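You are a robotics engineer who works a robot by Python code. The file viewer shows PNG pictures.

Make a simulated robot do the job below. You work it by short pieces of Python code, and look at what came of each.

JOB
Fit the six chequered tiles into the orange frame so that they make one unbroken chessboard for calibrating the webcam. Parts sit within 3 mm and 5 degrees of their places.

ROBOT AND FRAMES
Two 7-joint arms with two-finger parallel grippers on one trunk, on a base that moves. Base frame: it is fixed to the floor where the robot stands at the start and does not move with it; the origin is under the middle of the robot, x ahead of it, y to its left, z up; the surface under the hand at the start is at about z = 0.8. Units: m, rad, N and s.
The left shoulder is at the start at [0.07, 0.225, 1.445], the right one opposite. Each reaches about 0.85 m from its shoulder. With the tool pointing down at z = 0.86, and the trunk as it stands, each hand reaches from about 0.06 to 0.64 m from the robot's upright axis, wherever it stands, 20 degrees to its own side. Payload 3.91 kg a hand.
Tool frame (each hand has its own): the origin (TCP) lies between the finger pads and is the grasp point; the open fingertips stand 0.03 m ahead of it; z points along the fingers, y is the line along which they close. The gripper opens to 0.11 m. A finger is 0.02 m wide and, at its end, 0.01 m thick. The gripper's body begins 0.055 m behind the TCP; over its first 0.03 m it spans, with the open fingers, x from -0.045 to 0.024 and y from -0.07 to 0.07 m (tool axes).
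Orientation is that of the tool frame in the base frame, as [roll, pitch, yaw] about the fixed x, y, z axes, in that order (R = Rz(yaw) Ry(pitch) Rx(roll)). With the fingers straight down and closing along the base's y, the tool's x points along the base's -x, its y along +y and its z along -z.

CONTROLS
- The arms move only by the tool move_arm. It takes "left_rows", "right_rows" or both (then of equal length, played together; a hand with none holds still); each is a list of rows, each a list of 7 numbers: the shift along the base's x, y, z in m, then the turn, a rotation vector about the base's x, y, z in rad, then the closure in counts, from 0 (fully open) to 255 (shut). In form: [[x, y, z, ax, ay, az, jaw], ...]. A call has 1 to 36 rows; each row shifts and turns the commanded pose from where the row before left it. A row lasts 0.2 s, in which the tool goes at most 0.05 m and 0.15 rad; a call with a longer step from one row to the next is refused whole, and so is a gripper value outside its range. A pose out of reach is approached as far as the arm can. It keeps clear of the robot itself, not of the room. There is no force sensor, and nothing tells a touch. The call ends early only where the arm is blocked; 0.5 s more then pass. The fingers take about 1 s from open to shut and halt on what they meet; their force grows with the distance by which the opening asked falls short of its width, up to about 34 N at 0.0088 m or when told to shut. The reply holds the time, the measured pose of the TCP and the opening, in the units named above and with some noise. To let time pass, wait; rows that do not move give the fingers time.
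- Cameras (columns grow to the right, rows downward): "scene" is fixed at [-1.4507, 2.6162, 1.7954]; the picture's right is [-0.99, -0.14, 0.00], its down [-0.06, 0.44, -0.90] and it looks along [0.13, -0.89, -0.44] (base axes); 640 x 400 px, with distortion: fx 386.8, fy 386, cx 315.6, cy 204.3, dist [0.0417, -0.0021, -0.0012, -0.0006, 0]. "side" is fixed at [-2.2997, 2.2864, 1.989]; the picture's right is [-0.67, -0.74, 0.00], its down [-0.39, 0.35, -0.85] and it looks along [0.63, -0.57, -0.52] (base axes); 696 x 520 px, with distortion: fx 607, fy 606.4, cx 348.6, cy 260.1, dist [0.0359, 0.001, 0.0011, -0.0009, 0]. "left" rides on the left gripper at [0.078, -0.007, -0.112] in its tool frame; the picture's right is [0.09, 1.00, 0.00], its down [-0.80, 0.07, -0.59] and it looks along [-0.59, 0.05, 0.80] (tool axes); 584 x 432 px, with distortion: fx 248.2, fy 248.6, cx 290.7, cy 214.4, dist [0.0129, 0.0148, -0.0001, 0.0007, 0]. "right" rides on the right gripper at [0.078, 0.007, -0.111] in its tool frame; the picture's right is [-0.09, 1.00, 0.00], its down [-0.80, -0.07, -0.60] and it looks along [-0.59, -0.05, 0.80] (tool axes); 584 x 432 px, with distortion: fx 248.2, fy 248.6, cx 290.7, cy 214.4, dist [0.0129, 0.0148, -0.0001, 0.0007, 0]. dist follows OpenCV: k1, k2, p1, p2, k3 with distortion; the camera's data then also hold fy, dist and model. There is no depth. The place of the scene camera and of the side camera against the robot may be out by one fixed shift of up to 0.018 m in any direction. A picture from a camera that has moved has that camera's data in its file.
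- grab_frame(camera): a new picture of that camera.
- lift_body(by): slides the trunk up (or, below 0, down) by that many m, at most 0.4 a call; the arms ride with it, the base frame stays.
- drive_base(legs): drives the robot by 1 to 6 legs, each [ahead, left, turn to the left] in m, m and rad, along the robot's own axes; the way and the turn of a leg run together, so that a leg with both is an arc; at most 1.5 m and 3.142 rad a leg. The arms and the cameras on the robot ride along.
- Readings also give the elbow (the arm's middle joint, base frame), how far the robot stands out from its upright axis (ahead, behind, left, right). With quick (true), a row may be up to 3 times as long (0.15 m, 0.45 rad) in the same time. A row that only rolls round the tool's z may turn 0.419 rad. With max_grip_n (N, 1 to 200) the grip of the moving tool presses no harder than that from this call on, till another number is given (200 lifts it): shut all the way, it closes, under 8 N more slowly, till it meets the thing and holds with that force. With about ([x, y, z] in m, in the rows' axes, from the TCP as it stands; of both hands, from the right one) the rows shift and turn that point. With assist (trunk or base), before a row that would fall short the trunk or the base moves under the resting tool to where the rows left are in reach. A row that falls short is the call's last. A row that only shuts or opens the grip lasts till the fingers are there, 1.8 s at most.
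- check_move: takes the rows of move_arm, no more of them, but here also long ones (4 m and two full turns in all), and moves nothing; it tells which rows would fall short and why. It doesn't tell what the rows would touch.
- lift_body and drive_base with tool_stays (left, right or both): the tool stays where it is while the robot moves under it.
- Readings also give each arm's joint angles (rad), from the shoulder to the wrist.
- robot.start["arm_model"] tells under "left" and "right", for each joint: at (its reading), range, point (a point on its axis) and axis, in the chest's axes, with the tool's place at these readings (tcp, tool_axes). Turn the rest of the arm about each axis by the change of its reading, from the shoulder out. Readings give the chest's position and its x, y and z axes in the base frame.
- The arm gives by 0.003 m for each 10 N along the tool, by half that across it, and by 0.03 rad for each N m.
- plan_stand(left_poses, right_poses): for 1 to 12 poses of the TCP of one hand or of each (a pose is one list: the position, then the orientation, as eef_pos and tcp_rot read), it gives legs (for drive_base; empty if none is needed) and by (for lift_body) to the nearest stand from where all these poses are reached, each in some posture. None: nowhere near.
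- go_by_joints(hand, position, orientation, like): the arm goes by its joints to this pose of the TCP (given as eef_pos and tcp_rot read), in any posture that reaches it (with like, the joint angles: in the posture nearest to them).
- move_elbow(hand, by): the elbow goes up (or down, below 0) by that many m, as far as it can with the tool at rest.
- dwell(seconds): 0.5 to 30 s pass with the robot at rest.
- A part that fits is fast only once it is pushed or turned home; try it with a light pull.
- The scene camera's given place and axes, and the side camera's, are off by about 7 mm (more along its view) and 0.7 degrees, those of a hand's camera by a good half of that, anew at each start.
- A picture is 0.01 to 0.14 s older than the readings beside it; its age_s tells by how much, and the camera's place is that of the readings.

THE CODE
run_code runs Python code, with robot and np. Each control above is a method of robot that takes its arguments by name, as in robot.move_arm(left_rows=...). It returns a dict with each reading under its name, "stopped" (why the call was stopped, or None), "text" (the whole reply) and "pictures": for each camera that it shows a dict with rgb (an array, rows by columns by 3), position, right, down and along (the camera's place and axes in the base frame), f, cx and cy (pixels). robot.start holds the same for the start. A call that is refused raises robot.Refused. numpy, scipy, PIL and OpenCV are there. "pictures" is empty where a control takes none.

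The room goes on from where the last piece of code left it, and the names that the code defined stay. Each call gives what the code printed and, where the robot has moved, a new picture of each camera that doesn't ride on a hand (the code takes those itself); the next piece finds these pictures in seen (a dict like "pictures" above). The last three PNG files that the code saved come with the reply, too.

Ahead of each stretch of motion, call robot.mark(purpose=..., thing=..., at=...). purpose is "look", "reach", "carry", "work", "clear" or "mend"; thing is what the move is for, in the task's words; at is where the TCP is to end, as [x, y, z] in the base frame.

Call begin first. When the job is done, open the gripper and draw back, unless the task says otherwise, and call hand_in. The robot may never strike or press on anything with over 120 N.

Request:
begin()

```text
The code runs in /workdir/runs/start0.
time: 0.0
left_eef_pos: [0.5202, 0.233, 1.1147]
left_tcp_rot: [3.141, 0.0, 3.141]
left_opening: 0.1098
left_joint angles: [1.438, 0.756, -1.58, 1.503, -1.461, -0.093, 2.314]
left_elbow: [0.2979, 0.4161, 1.4142]
right_eef_pos: [0.4214, -0.1378, 1.0177]
right_tcp_rot: [3.141, -0.001, -3.14]
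right_opening: 0.1101
right_joint angles: [-0.058, -0.115, -0.068, 1.848, -0.494, -1.826, 0.543]
right_elbow: [0.0727, -0.1914, 1.1468]
trunk travel left (down, up): [-0.94, 0.0]
robot x, y, heading: [0.0009, -0.0041, 0.005]
stands out: [0.581, 0.265, 0.486, 0.285]
chest position: [0.0056, 0.0013, 1.4445]
chest axes: [[1.0, 0.0, -0.0037], [0.0, 1.0, -0.0009], [0.0037, 0.0009, 1.0]]
at 0 s; pictures: scene, side
```

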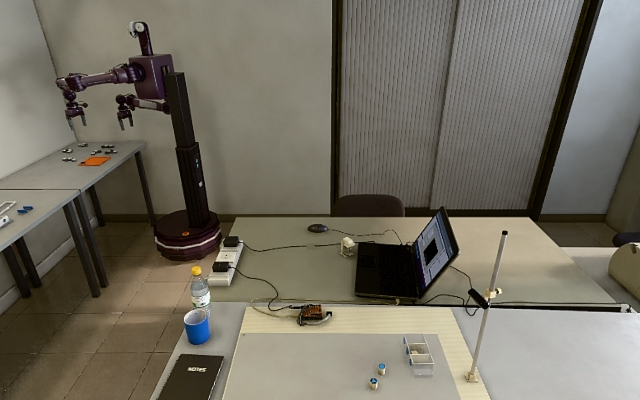

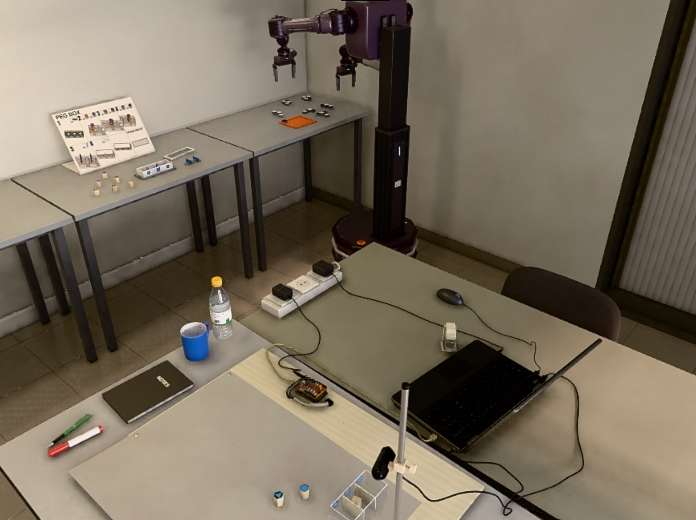

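```python
from PIL import Image
import cv2
print(robot.start.keys())
for c in ['left','right']:
    r=robot.grab_frame(camera=c)
    p=r['pictures'][c]
    print({k:v for k,v in p.items() if k!='rgb'})
    Image.fromarray(p['rgb']).resize((1168,864),Image.LANCZOS).save(f'{c}0.png')
    globals()['P'+c]=p
print(r['text'])
a=robot.start['pictures']['side']['rgb'][80:150,255:365]
Image.fromarray(a).resize((1100,700),Image.BICUBIC).save('side0.png')
```

```text
dict_keys(['stopped', 'text', 'time', 'left_eef_pos', 'left_tcp_rot', 'left_opening', 'left_joint angles', 'left_elbow', 'right_eef_pos', 'right_tcp_rot', 'right_opening', 'right_joint angles', 'right_elbow', 'trunk travel left (down, up)', 'robot x, y, heading', 'stands out', 'chest position', 'chest axes', 'pictures', 'arm_model'])
{'position': array([0.4417, 0.2263, 1.2254]), 'right': array([-0.0857,  0.9963, -0.0012]), 'down': array([0.8027, 0.0698, 0.5923]), 'along': array([ 0.5902,  0.0498, -0.8057]), 'f': 248.2, 'cx': 290.7, 'cy': 214.4, 'fy': 248.6, 'dist': array([ 0.0129,  0.0148, -0.0001,  0.0007,  0.    ]), 'model': 'radial', 'age_s': 0.037}
{'position': array([ 0.343 , -0.132 ,  1.1304]), 'right': array([ 8.770e-02,  9.961e-01, -7.000e-04]), 'down': array([ 0.8019, -0.0702,  0.5934]), 'along': array([ 0.5911, -0.0527, -0.8049]), 'f': 248.2, 'cx': 290.7, 'cy': 214.4, 'fy': 248.6, 'dist': array([ 0.0129,  0.0148, -0.0001,  0.0007,  0.    ]), 'model': 'radial', 'age_s': 0.03}
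taken
at 0 s; pictures: left0.png, right0.png, side0.png
```

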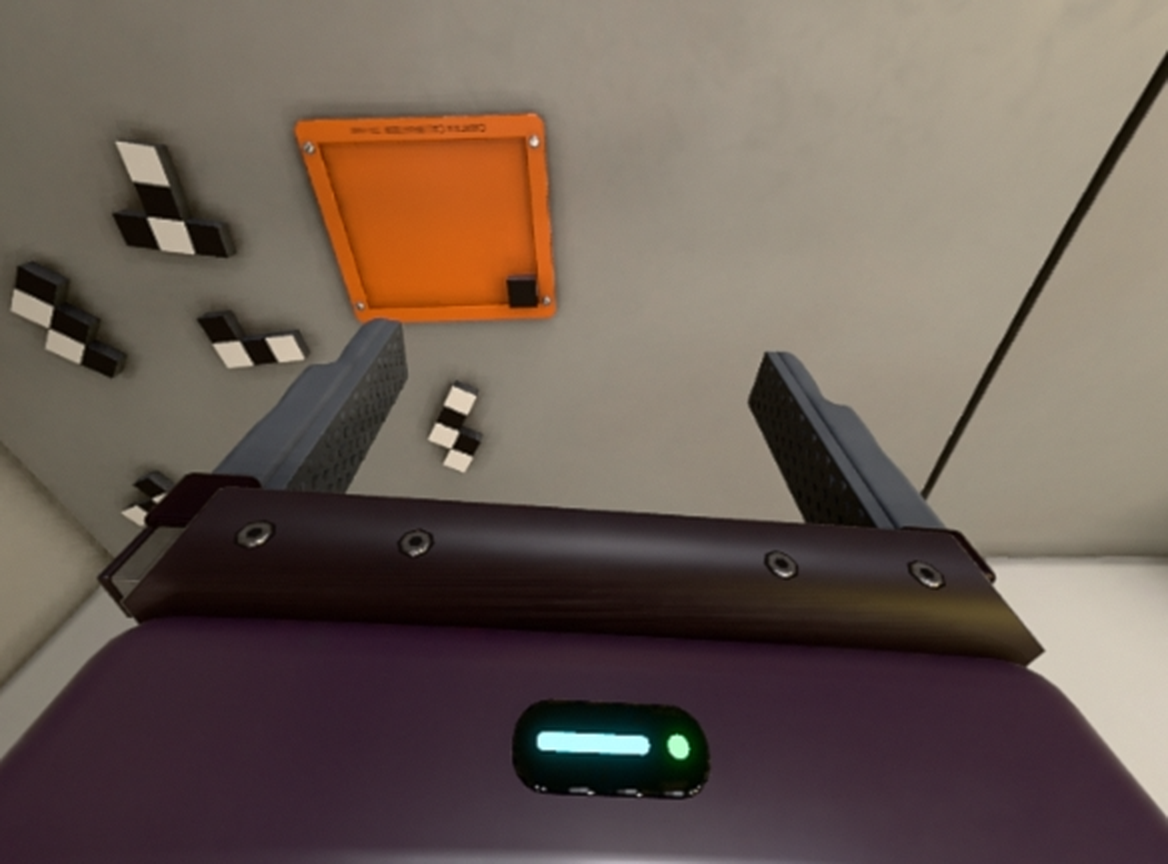

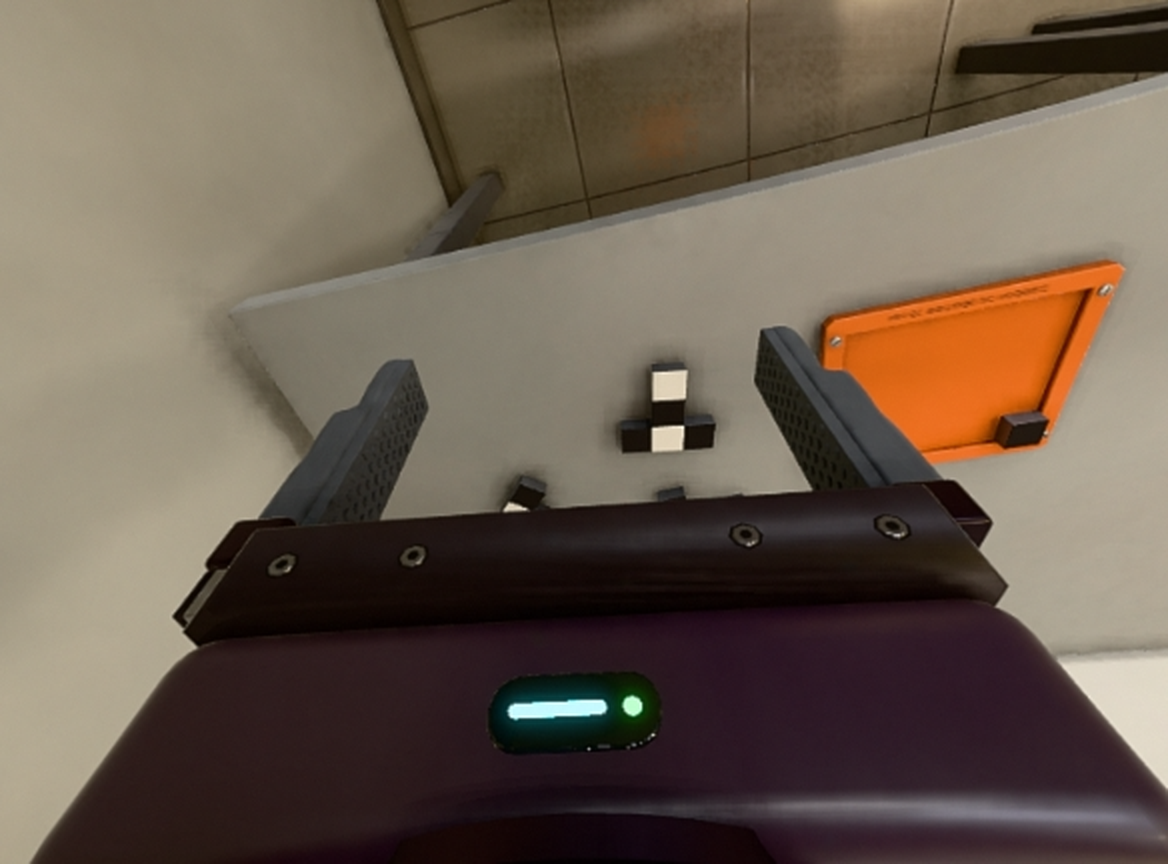

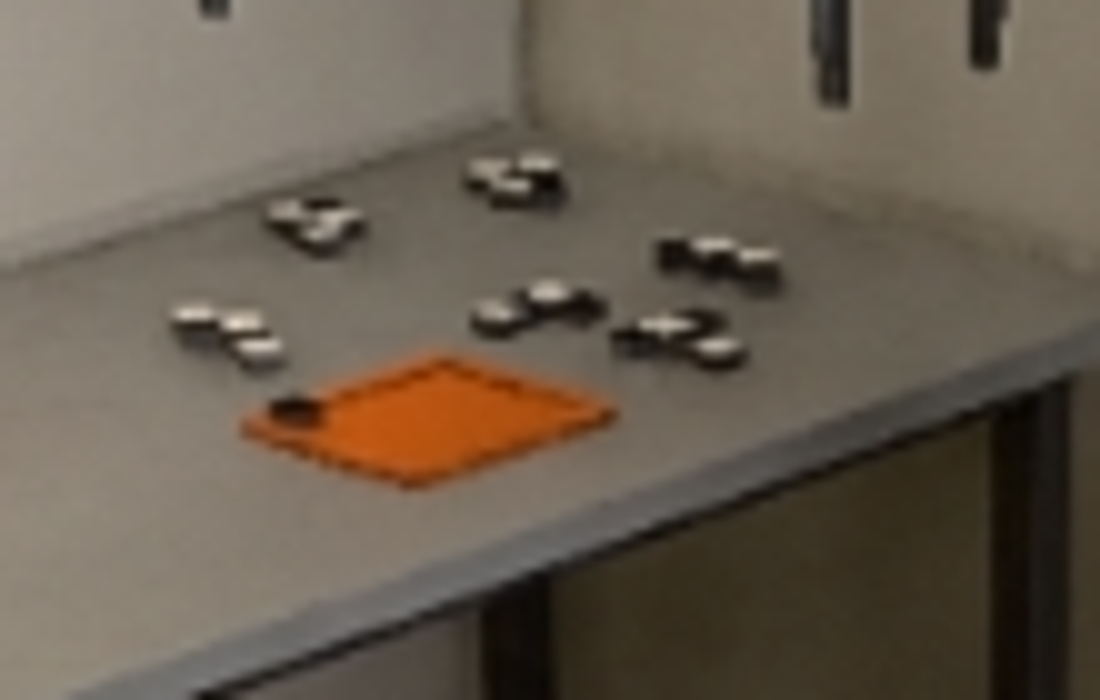

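```python
from scipy.spatial.transform import Rotation as Rot
def KD(p):
    K=np.array([[p['f'],0,p['cx']],[0,p.get('fy',p['f']),p['cy']],[0,0,1.]]); return K,np.array(p.get('dist',np.zeros(5)),float)
def camR(p):
    M=np.array([p['right'],p['down'],p['along']],float); u,s,vt=np.linalg.svd(M); return u@vt
def proj(p,X):
    X=np.asarray(X,float).reshape(-1,3); K,D=KD(p)
    Xc=(X-np.array(p['position']))@camR(p).T
    x=Xc[:,0]/Xc[:,2]; y=Xc[:,1]/Xc[:,2]; r2=x*x+y*y
    k=1+D[0]*r2+D[1]*r2**2+D[4]*r2**3
    xd=x*k+2*D[2]*x*y+D[3]*(r2+2*x*x); yd=y*k+D[2]*(r2+2*y*y)+2*D[3]*x*y
    return np.stack([K[0,0]*xd+K[0,2],K[1,1]*yd+K[1,2]],1)
def ray(p,uv):
    K,D=KD(p); n=cv2.undistortPoints(np.asarray(uv,float).reshape(-1,1,2),K,D).reshape(-1,2)
    d=np.c_[n,np.ones(len(n))]@camR(p); return d/np.linalg.norm(d,axis=1)[:,None]
def back(p,uv,z):
    d=ray(p,uv); o=np.array(p['position']); return o+d*((z-o[2])/d[:,2])[:,None]
def ortho(p,z,x0,x1,y0,y1,res=0.0005,grid=0.05):
    # picture: up=+x, left=+y
    xs=np.arange(x1,x0,-res); ys=np.arange(y1,y0,-res)
    Y,X=np.meshgrid(ys,xs); uv=proj(p,np.stack([X,Y,np.full_like(X,z)],-1)).reshape(X.shape+(2,)).astype(np.float32)
    im=cv2.remap(p['rgb'],uv[...,0],uv[...,1],cv2.INTER_CUBIC)
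    if grid:
        for x in np.arange(np.ceil(x0/grid)*grid,x1,grid):
            r=int(round((x1-x)/res)); cv2.line(im,(0,r),(12,r),(0,255,0),1); cv2.putText(im,f'{x:.3f}',(14,r+4),0,0.4,(0,255,0),1)
            for y in np.arange(np.ceil(y0/grid)*grid,y1,grid):
                cv2.circle(im,(int(round((y1-y)/res)),r),1,(0,255,0),-1)
        for y in np.arange(np.ceil(y0/grid)*grid,y1,grid):
            c=int(round((y1-y)/res)); cv2.line(im,(c,0),(c,12),(0,255,0),1); cv2.putText(im,f'{y:.3f}',(c-18,24),0,0.4,(0,255,0),1)
    return im
Image.fromarray(ortho(Pleft,0.81,0.3,0.9,-0.45,0.25,0.0006)).save('o1.png')
Image.fromarray(ortho(Pright,0.81,0.3,0.9,-0.45,0.25,0.0006)).save('o2.png')
a=robot.start['pictures']['scene']['rgb'][130:180,50:130]
Image.fromarray(a).resize((1120,700),Image.BICUBIC).save('scene0.png')
print(robot.start['arm_model'])
```

```text
{'left': {'at': [1.43815, 0.75555, -1.58022, 1.50308, -1.46154, -0.0918, 2.31378], 'range': [[-1.15192, 2.96706], [-0.40143, 2.56563], [-2.56563, 2.56563], [0.03491, 2.51327], [-1.46608, 1.46608], [-2.00713, 2.00713], [-3.00197, 3.00197]], 'point': [[0.0646, 0.1537, 0.0006], [0.0646, 0.2237, 0.0006], [0.1296, 0.2854, -0.0077], [0.2947, 0.4149, -0.0292], [0.5151, 0.2359, -0.0606], [0.511, 0.2309, -0.1354], [0.5114, 0.231, -0.1904]], 'axis': [[0.0, -1.0, -0.0009], [0.1285, -0.0009, 0.9917], [-0.7218, -0.6858, 0.093], [-0.135, 0.0078, -0.9908], [-0.6742, -0.7335, 0.0861], [-0.7365, 0.6764, -0.0045], [-0.007, -0.0011, 1.0]], 'slides': [False, False, False, False, False, False, False], 'tcp': [0.5124, 0.2311, -0.3254], 'tool_axes': [[-1.0, -0.0001, -0.007], [-0.0001, 1.0, 0.0011], [0.007, 0.0011, -1.0]]}, 'right': {'at': [-0.0576, -0.11589, -0.06824, 1.8483, -0.49445, -1.82492, 0.54262], 'range': [[-1.15192, 2.96706], [-0.40143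, 2.56563], [-2.56563, 2.56563], [0.03491, 2.51327], [-1.46608, 1.46608], [-2.00713, 2.00713], [-3.00197, 3.00197]], 'point': [[0.0646, -0.1563, 0.0003], [0.0646, -0.2263, 0.0002], [0.0598, -0.2158, -0.089], [0.0685, -0.1899, -0.2982], [0.3503, -0.1779, -0.2526], [0.4123, -0.1404, -0.2333], [0.4127, -0.1403, -0.2883]], 'axis': [[0.0, -1.0, -0.0009], [-0.9986, -0.0001, 0.0538], [-0.0535, 0.1166, -0.9917], [0.0619, -0.9909, -0.1198], [0.2216, 0.1307, -0.9663], [0.5163, -0.8564, 0.0026], [0.0065, 0.0009, -1.0]], 'slides': [False, False, False, False, False, False, False], 'tcp': [0.4136, -0.1402, -0.4233], 'tool_axes': [[-1.0, 0.0001, -0.0065], [0.0001, 1.0, 0.0009], [0.0065, 0.0009, -1.0]]}}
at 0 s; pictures: o1.png, o2.png, scene0.png
```

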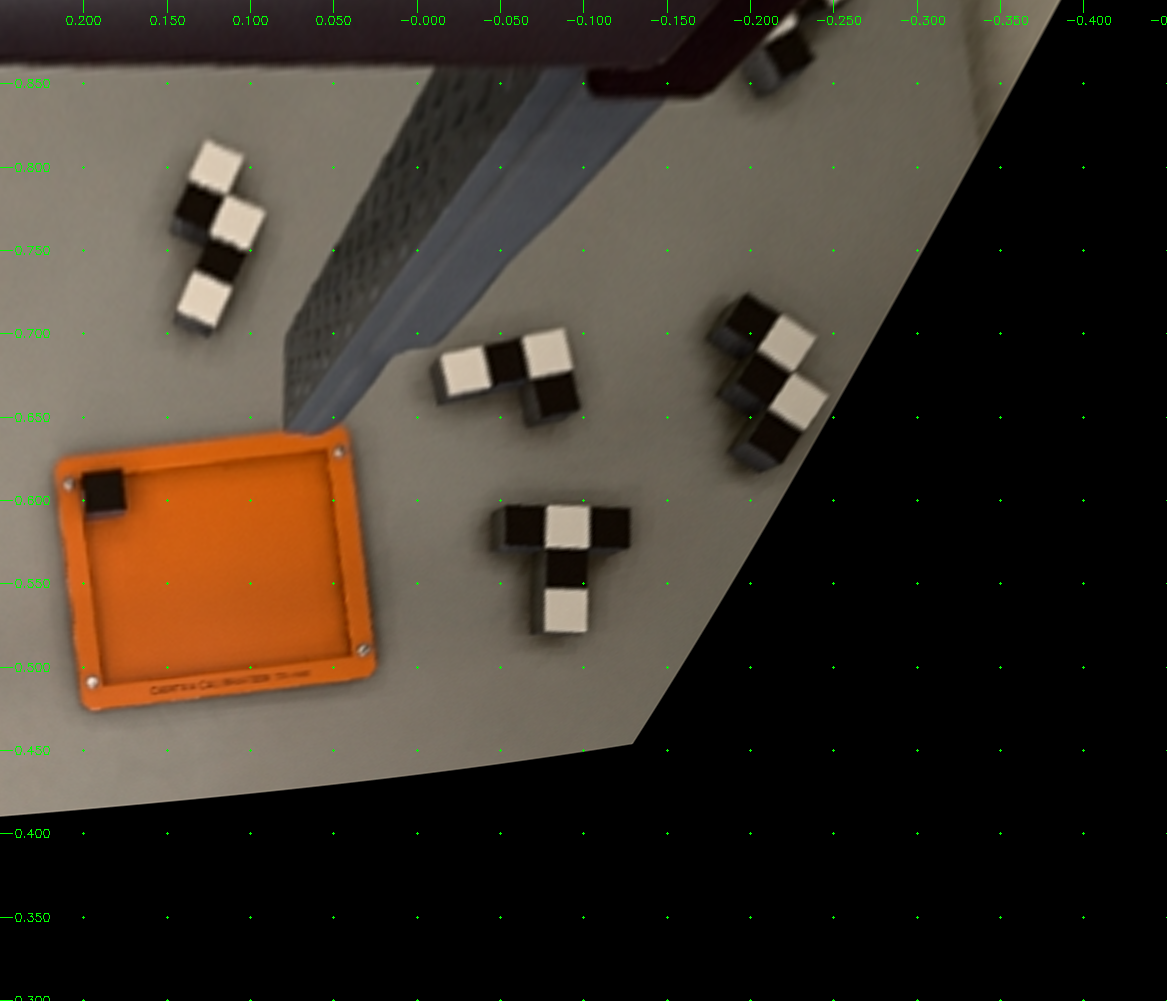

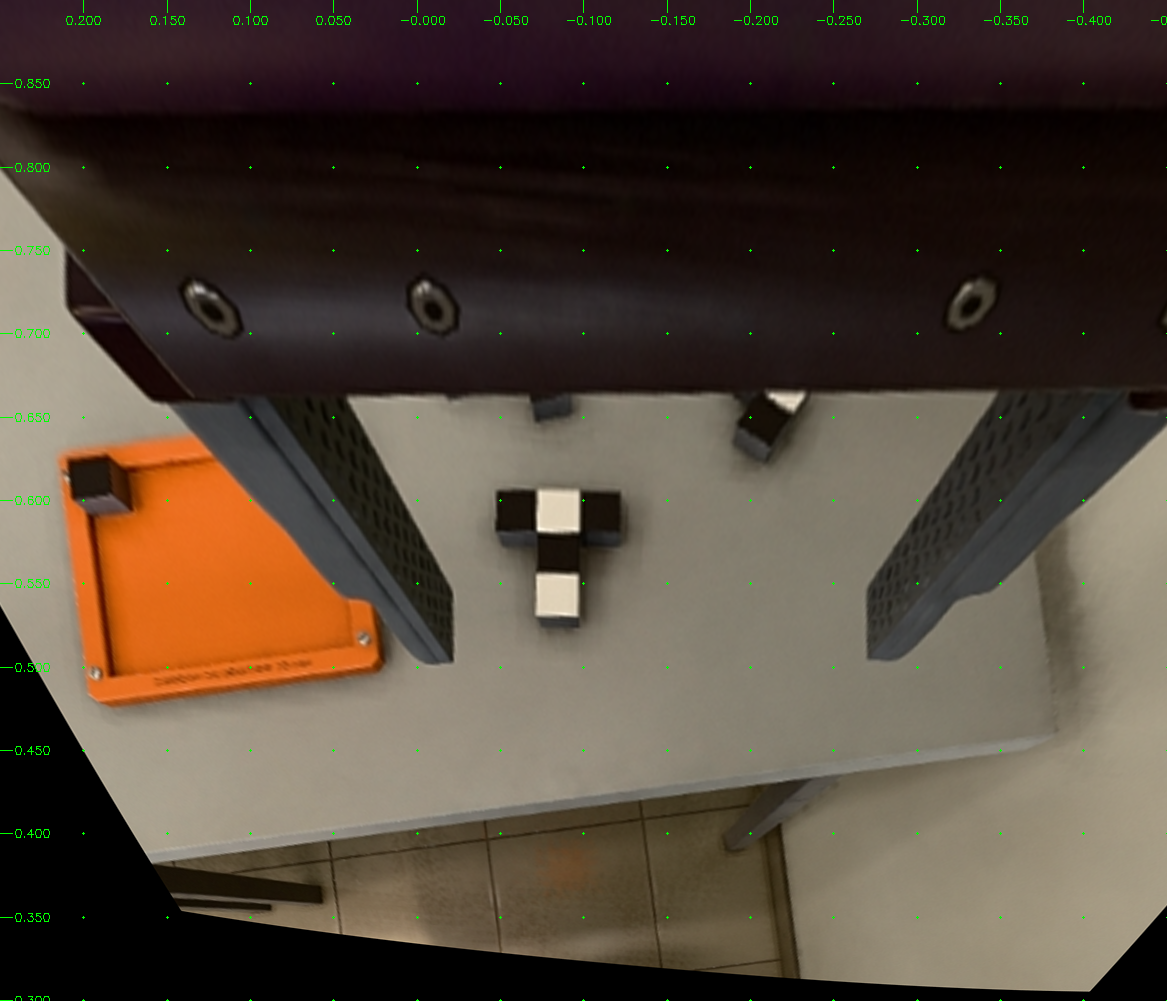

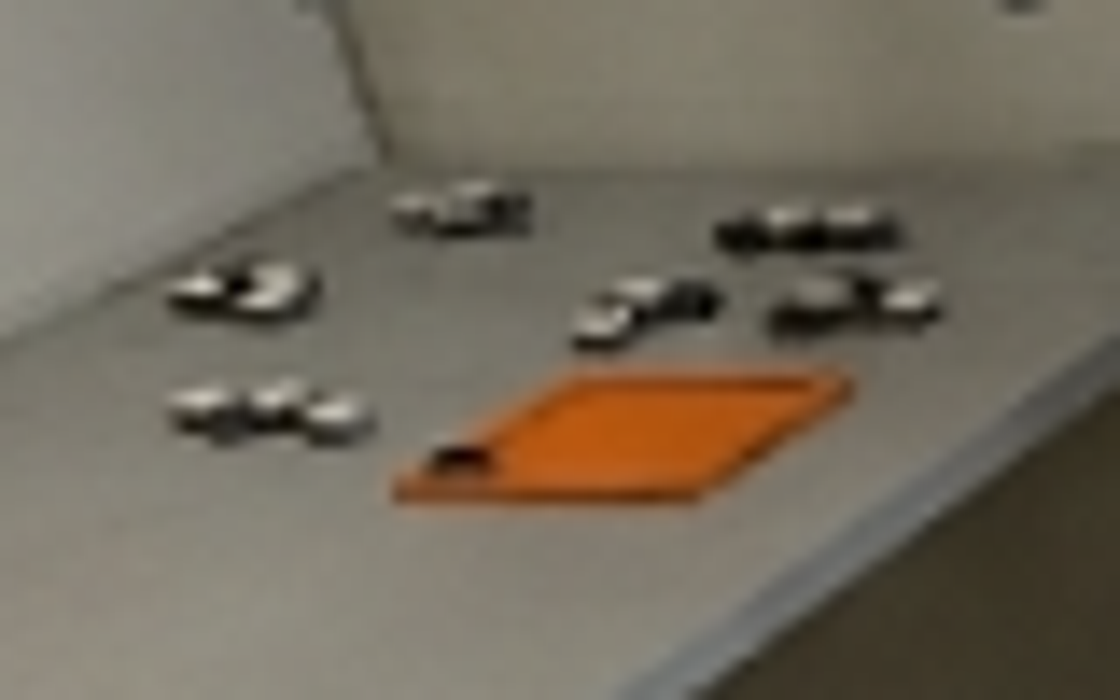

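```python
np.set_printoptions(precision=4,suppress=True,linewidth=150)
h=lambda pts:(np.array(pts,float)+0.5)/2-0.5
print('wall/floor',back(Pright,h([(392,0),(460,195)]),0))
print('legs',back(Pright,h([(492,176),(960,60),(1035,30)]),0))
print('table edge',back(Pright,h([(232,315),(700,198),(1160,90),(305,450)]),0.8))
print('table back/ seam',back(Pleft,h([(1000,556),(1160,560),(925,495),(1165,55),(0,440),(110,555)]),0.8))
S=robot.start['pictures']['side']; C=robot.start['pictures']['scene']
print({k:v for k,v in S.items() if k!='rgb'})
sp=lambda pts:(np.array(pts,float)+0.5)/10-0.5+[255,80]
print('tiles',back(S,sp([(315,220),(515,175),(715,250),(540,300),(680,330),(230,330),(295,405)]),0.815))
print('corner',back(S,sp([(520,120),(0,270),(1100,285)]),0.8))
print('legs',back(S,[(262,270),(248,277),(213,245),(199,251),(357,208),(308,198)],0))
Image.fromarray(S['rgb'][0:300,180:480]).resize((1050,1050),Image.BICUBIC).save('side0.png')
Image.fromarray(C['rgb'][0:310,0:260]).resize((910,1085),Image.BICUBIC).save('scene0.png')
```

```text
wall/floor [[ 0.2395 -0.4496  0.    ]
 [ 0.5449 -0.4069  0.    ]]
legs [[ 0.5155 -0.3332  0.    ]
 [ 0.415   0.5399  0.    ]
 [ 0.3895  0.6476  0.    ]]
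table edge [[ 0.4652 -0.3895  0.8   ]
 [ 0.4166 -0.0661  0.8   ]
 [ 0.3908  0.1699  0.8   ]
 [ 0.5868 -0.3899  0.8   ]]
table back/ seam [[ 0.9069  0.8014  0.8   ]
 [ 0.8924  0.9883  0.8   ]
 [ 0.8131  0.6581  0.8   ]
 [ 0.4173  0.6071  0.8   ]
 [ 0.8197 -0.3504  0.8   ]
 [ 1.0029 -0.329   0.8   ]]
{'position': array([-2.2997,  2.2864,  1.989 ]), 'right': array([-0.674 , -0.7387,  0.    ]), 'down': array([-0.3871,  0.3532, -0.8517]), 'along': array([ 0.6292, -0.5741, -0.524 ]), 'f': 607.0, 'cx': 348.6, 'cy': 260.1, 'fy': 606.4, 'dist': array([ 0.0359,  0.001 ,  0.0011, -0.0009,  0.    ]), 'model': 'radial', 'age_s': 0.092}
tiles [[ 0.8102 -0.0102  0.815 ]
 [ 0.8003 -0.1663  0.815 ]
 [ 0.5914 -0.1591  0.815 ]
 [ 0.5874 -0.0136  0.815 ]
 [ 0.485  -0.0399  0.815 ]
 [ 0.6683  0.1631  0.815 ]
 [ 0.5308  0.2183  0.815 ]]
corner [[ 0.9358 -0.2796  0.8   ]
 [ 0.8993  0.1722  0.8   ]
 [ 0.4108 -0.3229  0.8   ]]
legs [[ 0.3588  0.5741  0.    ]
 [ 0.3512  0.6812  0.    ]
 [ 0.8216  0.6319  0.    ]
 [ 0.8155  0.7385  0.    ]
 [ 0.5817 -0.4254 -0.    ]
 [ 0.9509 -0.2675  0.    ]]
at 0 s; pictures: side0.png, scene0.png
```

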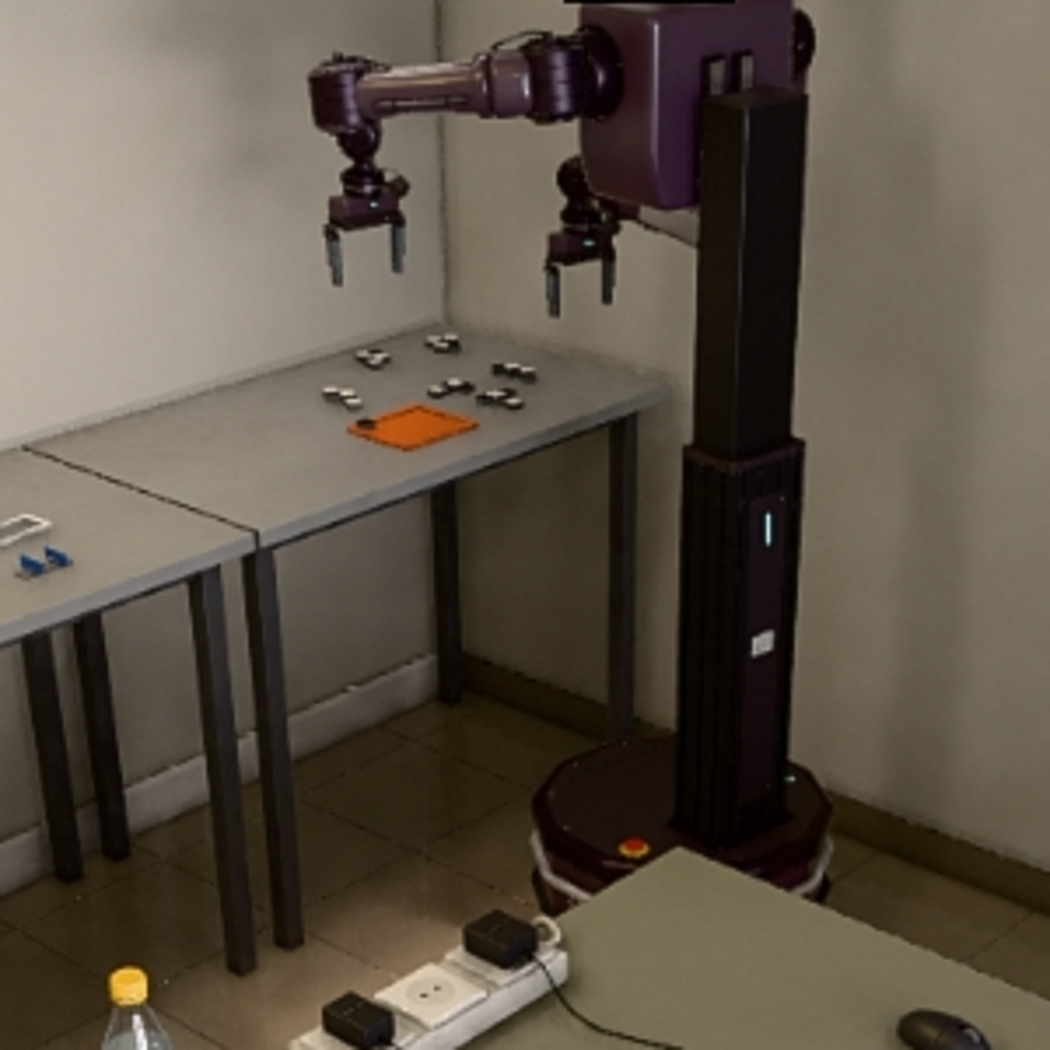

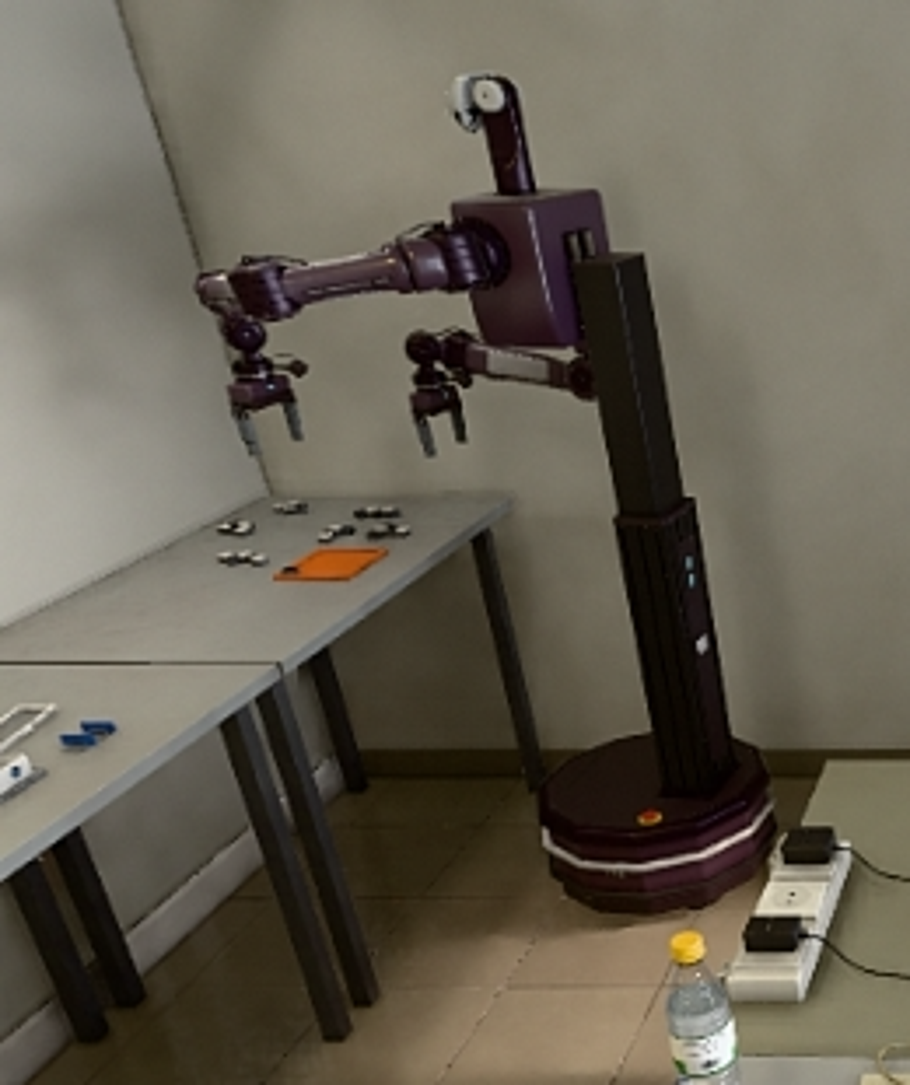

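```python
from scipy.optimize import least_squares
AM=robot.start['arm_model']
def rv(a,t):
    a=np.asarray(a,float); a=a/np.linalg.norm(a); K=np.array([[0,-a[2],a[1]],[a[2],0,-a[0]],[-a[1],a[0],0]])
    return np.eye(3)+np.sin(t)*K+(1-np.cos(t))*K@K
def fk(hand,q):
    m=AM[hand]; R=np.eye(3); t=np.zeros(3); pts=[]; axs=[]
    for i in range(7):
        p=np.array(m['point'][i]); a=np.array(m['axis'][i])
        pts.append(R@p+t); axs.append(R@a)
        Ri=rv(a,q[i]-m['at'][i]); t=R@(p-Ri@p)+t; R=R@Ri
    return R@np.array(m['tcp'])+t, R@np.array(m['tool_axes']).T, np.array(pts), np.array(axs)
def Rdown(psi): # psi=0: start orientation (camera behind, looking to +x)
    return rv([0,0,1],psi)@np.diag([-1.,1,-1])
def ik(hand,p,R,q0,it=60,center=0.05):
    rng=np.array(AM[hand]['range']); q=np.array(q0,float); mid=rng.mean(1); hw=(rng[:,1]-rng[:,0])/2
    for k in range(it):
        P,Rr,pts,axs=fk(hand,q)
        e=np.r_[p-P,0.3*Rot.from_matrix(R@Rr.T).as_rotvec()]
        J=np.vstack([np.cross(axs,P-pts).T,0.3*axs.T])
        Ji=J.T@np.linalg.inv(J@J.T+1e-4*np.eye(6))
        u=(q-mid)/hw
        dq=Ji@e+(np.eye(7)-Ji@J)@(-center*u**5*4)*(k<it-10)
        dq*=min(1,0.3/np.abs(dq).max()) if np.abs(dq).max()>0 else 1
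        q=np.clip(q+dq,rng[:,0],rng[:,1])
    P,Rr,pts,axs=fk(hand,q)
    return q,np.linalg.norm(np.r_[p-P,0.3*Rot.from_matrix(R@Rr.T).as_rotvec()]),pts
targets={'frameA':(0.51,0.18),'frameB':(0.61,0.06),'N':(0.76,0.12),'T':(0.57,-0.085),'W':(0.675,-0.21),'t5':(0.89,-0.21),'t6':(0.89,-0.05)}
def evalstand(hand,bx,by,bh,dz):
    print(hand,bx,by,bh,dz)
    Rb=rv([0,0,1],bh); c=np.array([bx,by,1.4445+dz])
    for n,(x,y) in targets.items():
        p=Rb.T@(np.array([x,y,0.835])-c)
        q,e,pts=ik(hand,p,Rb.T@Rdown(0),AM[hand]['at'])
        print('  ',n,'err %.4f'%e,q.round(2),'elbow',(Rb@pts[3]+c).round(2))
evalstand('right',0.27,0.1,0,-0.15)
evalstand('right',0.25,0.12,0,-0.25)
evalstand('left',0.3,-0.05,-0.3,-0.2)
for hand in ['right','left']:
    poses=[[x,y,0.835,3.1416,0,3.1416] for x,y in targets.values()]
    r=robot.plan_stand(**{hand+'_poses':poses}); print(hand,r['text'])
```

```text
right 0.27 0.1 0 -0.15
   frameA err 0.0000 [-0.07  0.06 -1.    1.8  -0.14 -1.71  1.14] elbow [ 0.33 -0.13  0.99]
   frameB err 0.0000 [-0.15  0.07 -0.54  1.86 -0.14 -1.71  0.69] elbow [ 0.31 -0.14  1.  ]
   N err 0.0000 [ 0.35 -0.19 -0.43  1.23 -0.34 -1.63  0.81] elbow [ 0.45 -0.06  1.03]
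   T err 0.0000 [-0.48  0.04 -0.1   2.12 -0.17 -1.64  0.27] elbow [ 0.21 -0.14  1.02]
   W err 0.0000 [-0.09 -0.05  0.3   1.8  -0.19 -1.71 -0.12] elbow [ 0.33 -0.12  0.99]
   t5 err 0.0000 [ 0.73  0.19  0.08  0.7  -0.59 -1.43  0.4 ] elbow [ 0.55 -0.18  1.09]
   t6 err 0.0000 [ 0.75 -0.01 -0.13  0.7  -0.62 -1.42  0.71] elbow [ 0.55 -0.12  1.09]
right 0.25 0.12 0 -0.25
   frameA err 0.0000 [ 0.01  0.04 -1.    2.03  0.08 -2.    0.93] elbow [ 0.33 -0.1   0.89]
   frameB err 0.0000 [-0.02  0.08 -0.57  2.05  0.15 -2.    0.44] elbow [ 0.33 -0.12  0.89]
   N err 0.0000 [ 0.42 -0.18 -0.48  1.42  0.15 -1.88  0.37] elbow [ 0.45 -0.04  0.93]
   T err 0.0000 [-0.34  0.15 -0.16  2.31  0.22 -1.97 -0.  ] elbow [ 0.24 -0.15  0.91]
   W err 0.0000 [ 0.04  0.06  0.23  1.93  0.12 -1.99 -0.34] elbow [ 0.35 -0.13  0.9 ]
   t5 err 0.0000 [ 0.81  0.15  0.22  0.86 -0.53 -1.7   0.26] elbow [ 0.54 -0.15  1.  ]
   t6 err 0.0000 [ 0.77 -0.06  0.03  0.93 -0.44 -1.72  0.46] elbow [ 0.54 -0.09  0.99]
left 0.3 -0.05 -0.3 -0.2
   frameA err 0.0144 [ 0.43  1.7  -1.5   2.51 -0.69 -0.71  2.37] elbow [0.51 0.43 1.26]
   frameB err 0.0108 [ 1.    1.05 -1.6   2.28 -1.34 -0.54  3.  ] elbow [0.64 0.34 1.16]
   N err 0.0000 [ 1.15  1.14 -1.57  1.87 -1.25 -0.27  2.56] elbow [0.63 0.36 1.19]
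   T err 0.1383 [ 1.01  0.42 -1.59  2.05 -1.47 -0.59  3.  ] elbow [0.69 0.17 1.1 ]
   W err 0.0344 [ 1.11  0.1  -1.48  1.38 -1.47 -0.46  3.  ] elbow [0.69 0.08 1.11]
   t5 err 0.0000 [ 1.39 -0.31 -2.41  0.32 -1.08  0.65  2.74] elbow [ 0.66 -0.04  1.18]
   t6 err 0.0000 [ 1.31  0.43 -1.62  1.05 -1.32 -0.12  2.48] elbow [0.72 0.17 1.17]
right legs: [[0.3, 0.075, 0.0], [0.0, 0.0, 0.262]]
by: -0.2
left legs: [[0.3, -0.075, 0.0], [0.0, 0.0, -0.524]]
by: -0.2
at 0 s; pictures: scene, side
```

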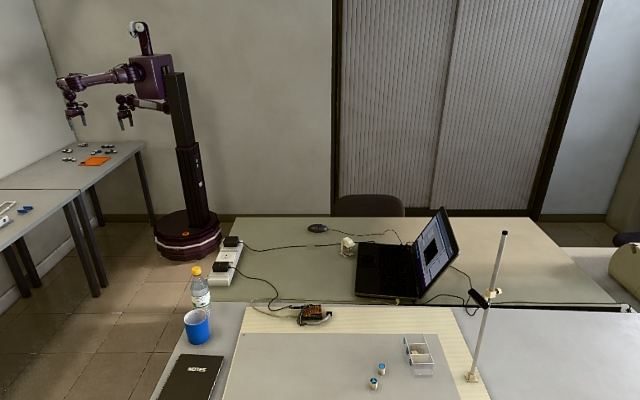

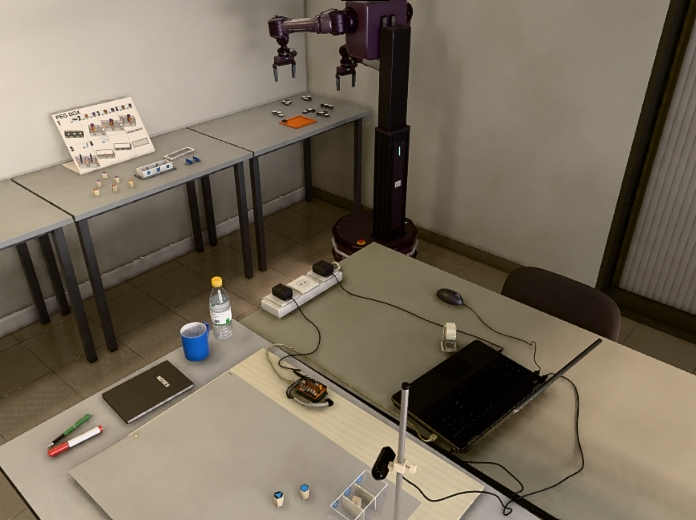

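```python
def test(bx,by,dz,seq):
    cur=np.array(robot.start['right_eef_pos']); ps=0; rows=[]
    for (x,y,z,psi) in seq:
        p=np.array([x-bx,y-by,z-dz]); rows.append([*(p-cur),0,0,psi-ps,0]); cur=p; ps=psi
    r=robot.check_move(right_rows=rows); print(bx,by,dz,r['text'])
seq=[(0.89,-0.21,0.9,0),(0.89,-0.21,0.835,0),(0.89,-0.21,0.9,0),(0.51,0.18,0.9,0),(0.51,0.18,0.835,0),(0.51,0.18,0.835,1.5),(0.51,0.18,0.835,-1.5),(0.51,0.18,0.9,0),(0.89,-0.03,0.9,0),(0.89,-0.03,0.835,0),(0.57,-0.08,0.835,0),(0.57,-0.08,0.9,0)]
test(0.27,0.1,-0.12,seq)
test(0.27,0.06,-0.10,seq)
test(0.25,0.06,-0.15,seq)
test(0.28,0.10,-0.08,seq)
```

```text
0.27 0.1 -0.12 right hand would fall short: row 1, 2, 4, 5 (row 1: the arm would meet the robot's body; short by 0.249 m and 0.0 rad; another posture of the arm reaches the last pose; with assist the robot looks for a place from which the rows are in reach)
0.27 0.06 -0.1 right hand would fall short: row 9, 10 (row 9: the arm would meet the robot's body; short by 0.168 m and 0.0 rad; another posture of the arm reaches the last pose; with assist the robot looks for a place from which the rows are in reach)
0.25 0.06 -0.15 right hand would fall short: row 1, 2, 4, 5, 6, 7, 8, 9, 12 (row 1: the arm would meet the robot's body; short by 0.244 m and 0.0 rad; another posture of the arm reaches the last pose; with assist the robot looks for a place from which the rows are in reach)
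0.28 0.1 -0.08 every row is in reach
at 0 s; pictures: scene, side
```

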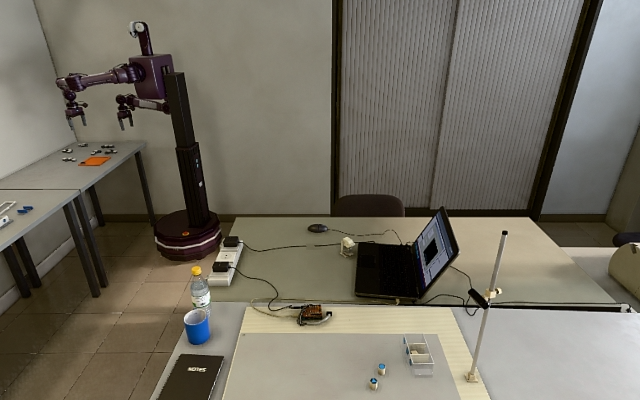

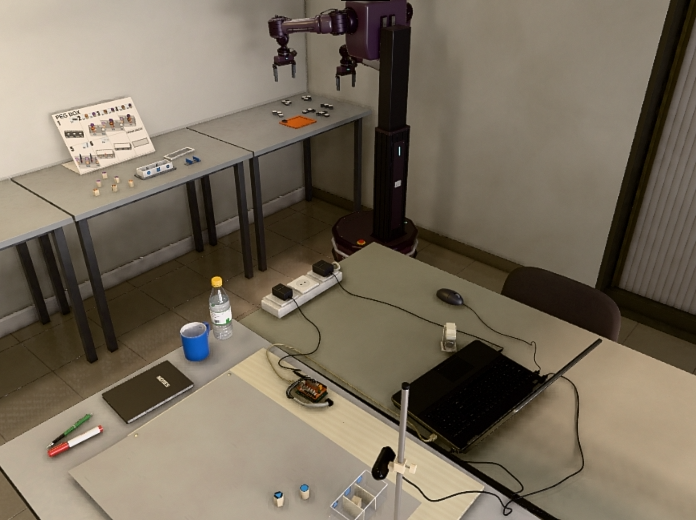

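```python
LOG=[]
def snap(c='right',name=None):
    r=robot.grab_frame(camera=c); p=dict(r['pictures'][c]); p['cam']=c
    p['tcp']=np.array(r.get(c+'_eef_pos',[np.nan]*3)); p['rot']=np.array(r.get(c+'_tcp_rot',[np.nan]*3)); p['name']=name
    LOG.append(p); return p
def big(p,fn,s=2): Image.fromarray(p['rgb']).resize((584*s,432*s),Image.LANCZOS).save(fn)
# extra still pictures from the start for calibration
A0=[snap('right','start') for i in range(4)]; B0=[snap('left','start') for i in range(4)]
print(robot.grab_frame(camera='right').keys())
robot.mark(purpose='reach',thing='chequered tiles',at=[0.70,-0.04,1.018])
r=robot.drive_base(legs=[[0.279,0.103,0.0]]); print(r['text']); last=r
A1=[snap('right','drive') for i in range(4)]; B1=[snap('left','drive') for i in range(4)]
big(A1[0],'r.png')
Image.fromarray(ortho(A1[0],0.817,0.5,1.0,-0.35,0.25,0.0005)).save('o1.png')
Image.fromarray(ortho(B1[0],0.817,0.5,1.0,-0.35,0.25,0.0005)).save('o2.png')
```

```text
dict_keys(['stopped', 'text', 'taken', 'pictures'])
time: 2.6
left_eef_pos: [0.7956, 0.3385, 1.1153]
left_tcp_rot: [-3.14, 0.001, -3.139]
left_opening: 0.1098
left_joint angles: [1.438, 0.757, -1.58, 1.506, -1.463, -0.091, 2.314]
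left_elbow: [0.5792, 0.5215, 1.4145]
right_eef_pos: [0.6983, -0.0335, 1.0193]
right_tcp_rot: [-3.14, 0.0, -3.139]
right_opening: 0.1101
right_joint angles: [-0.059, -0.115, -0.068, 1.85, -0.494, -1.827, 0.543]
right_elbow: [0.3501, -0.0873, 1.1477]
trunk travel left (down, up): [-0.94, 0.0]
robot x, y, heading: [0.2793, 0.103, 0.004]
stands out: [0.578, 0.265, 0.485, 0.285]
chest position: [0.2809, 0.1067, 1.4455]
chest axes: [[1.0, 0.0045, -0.0022], [-0.0045, 1.0, -0.0004], [0.0022, 0.0005, 1.0]]
at 3 s; pictures: scene, side, r.png, o1.png, o2.png
```

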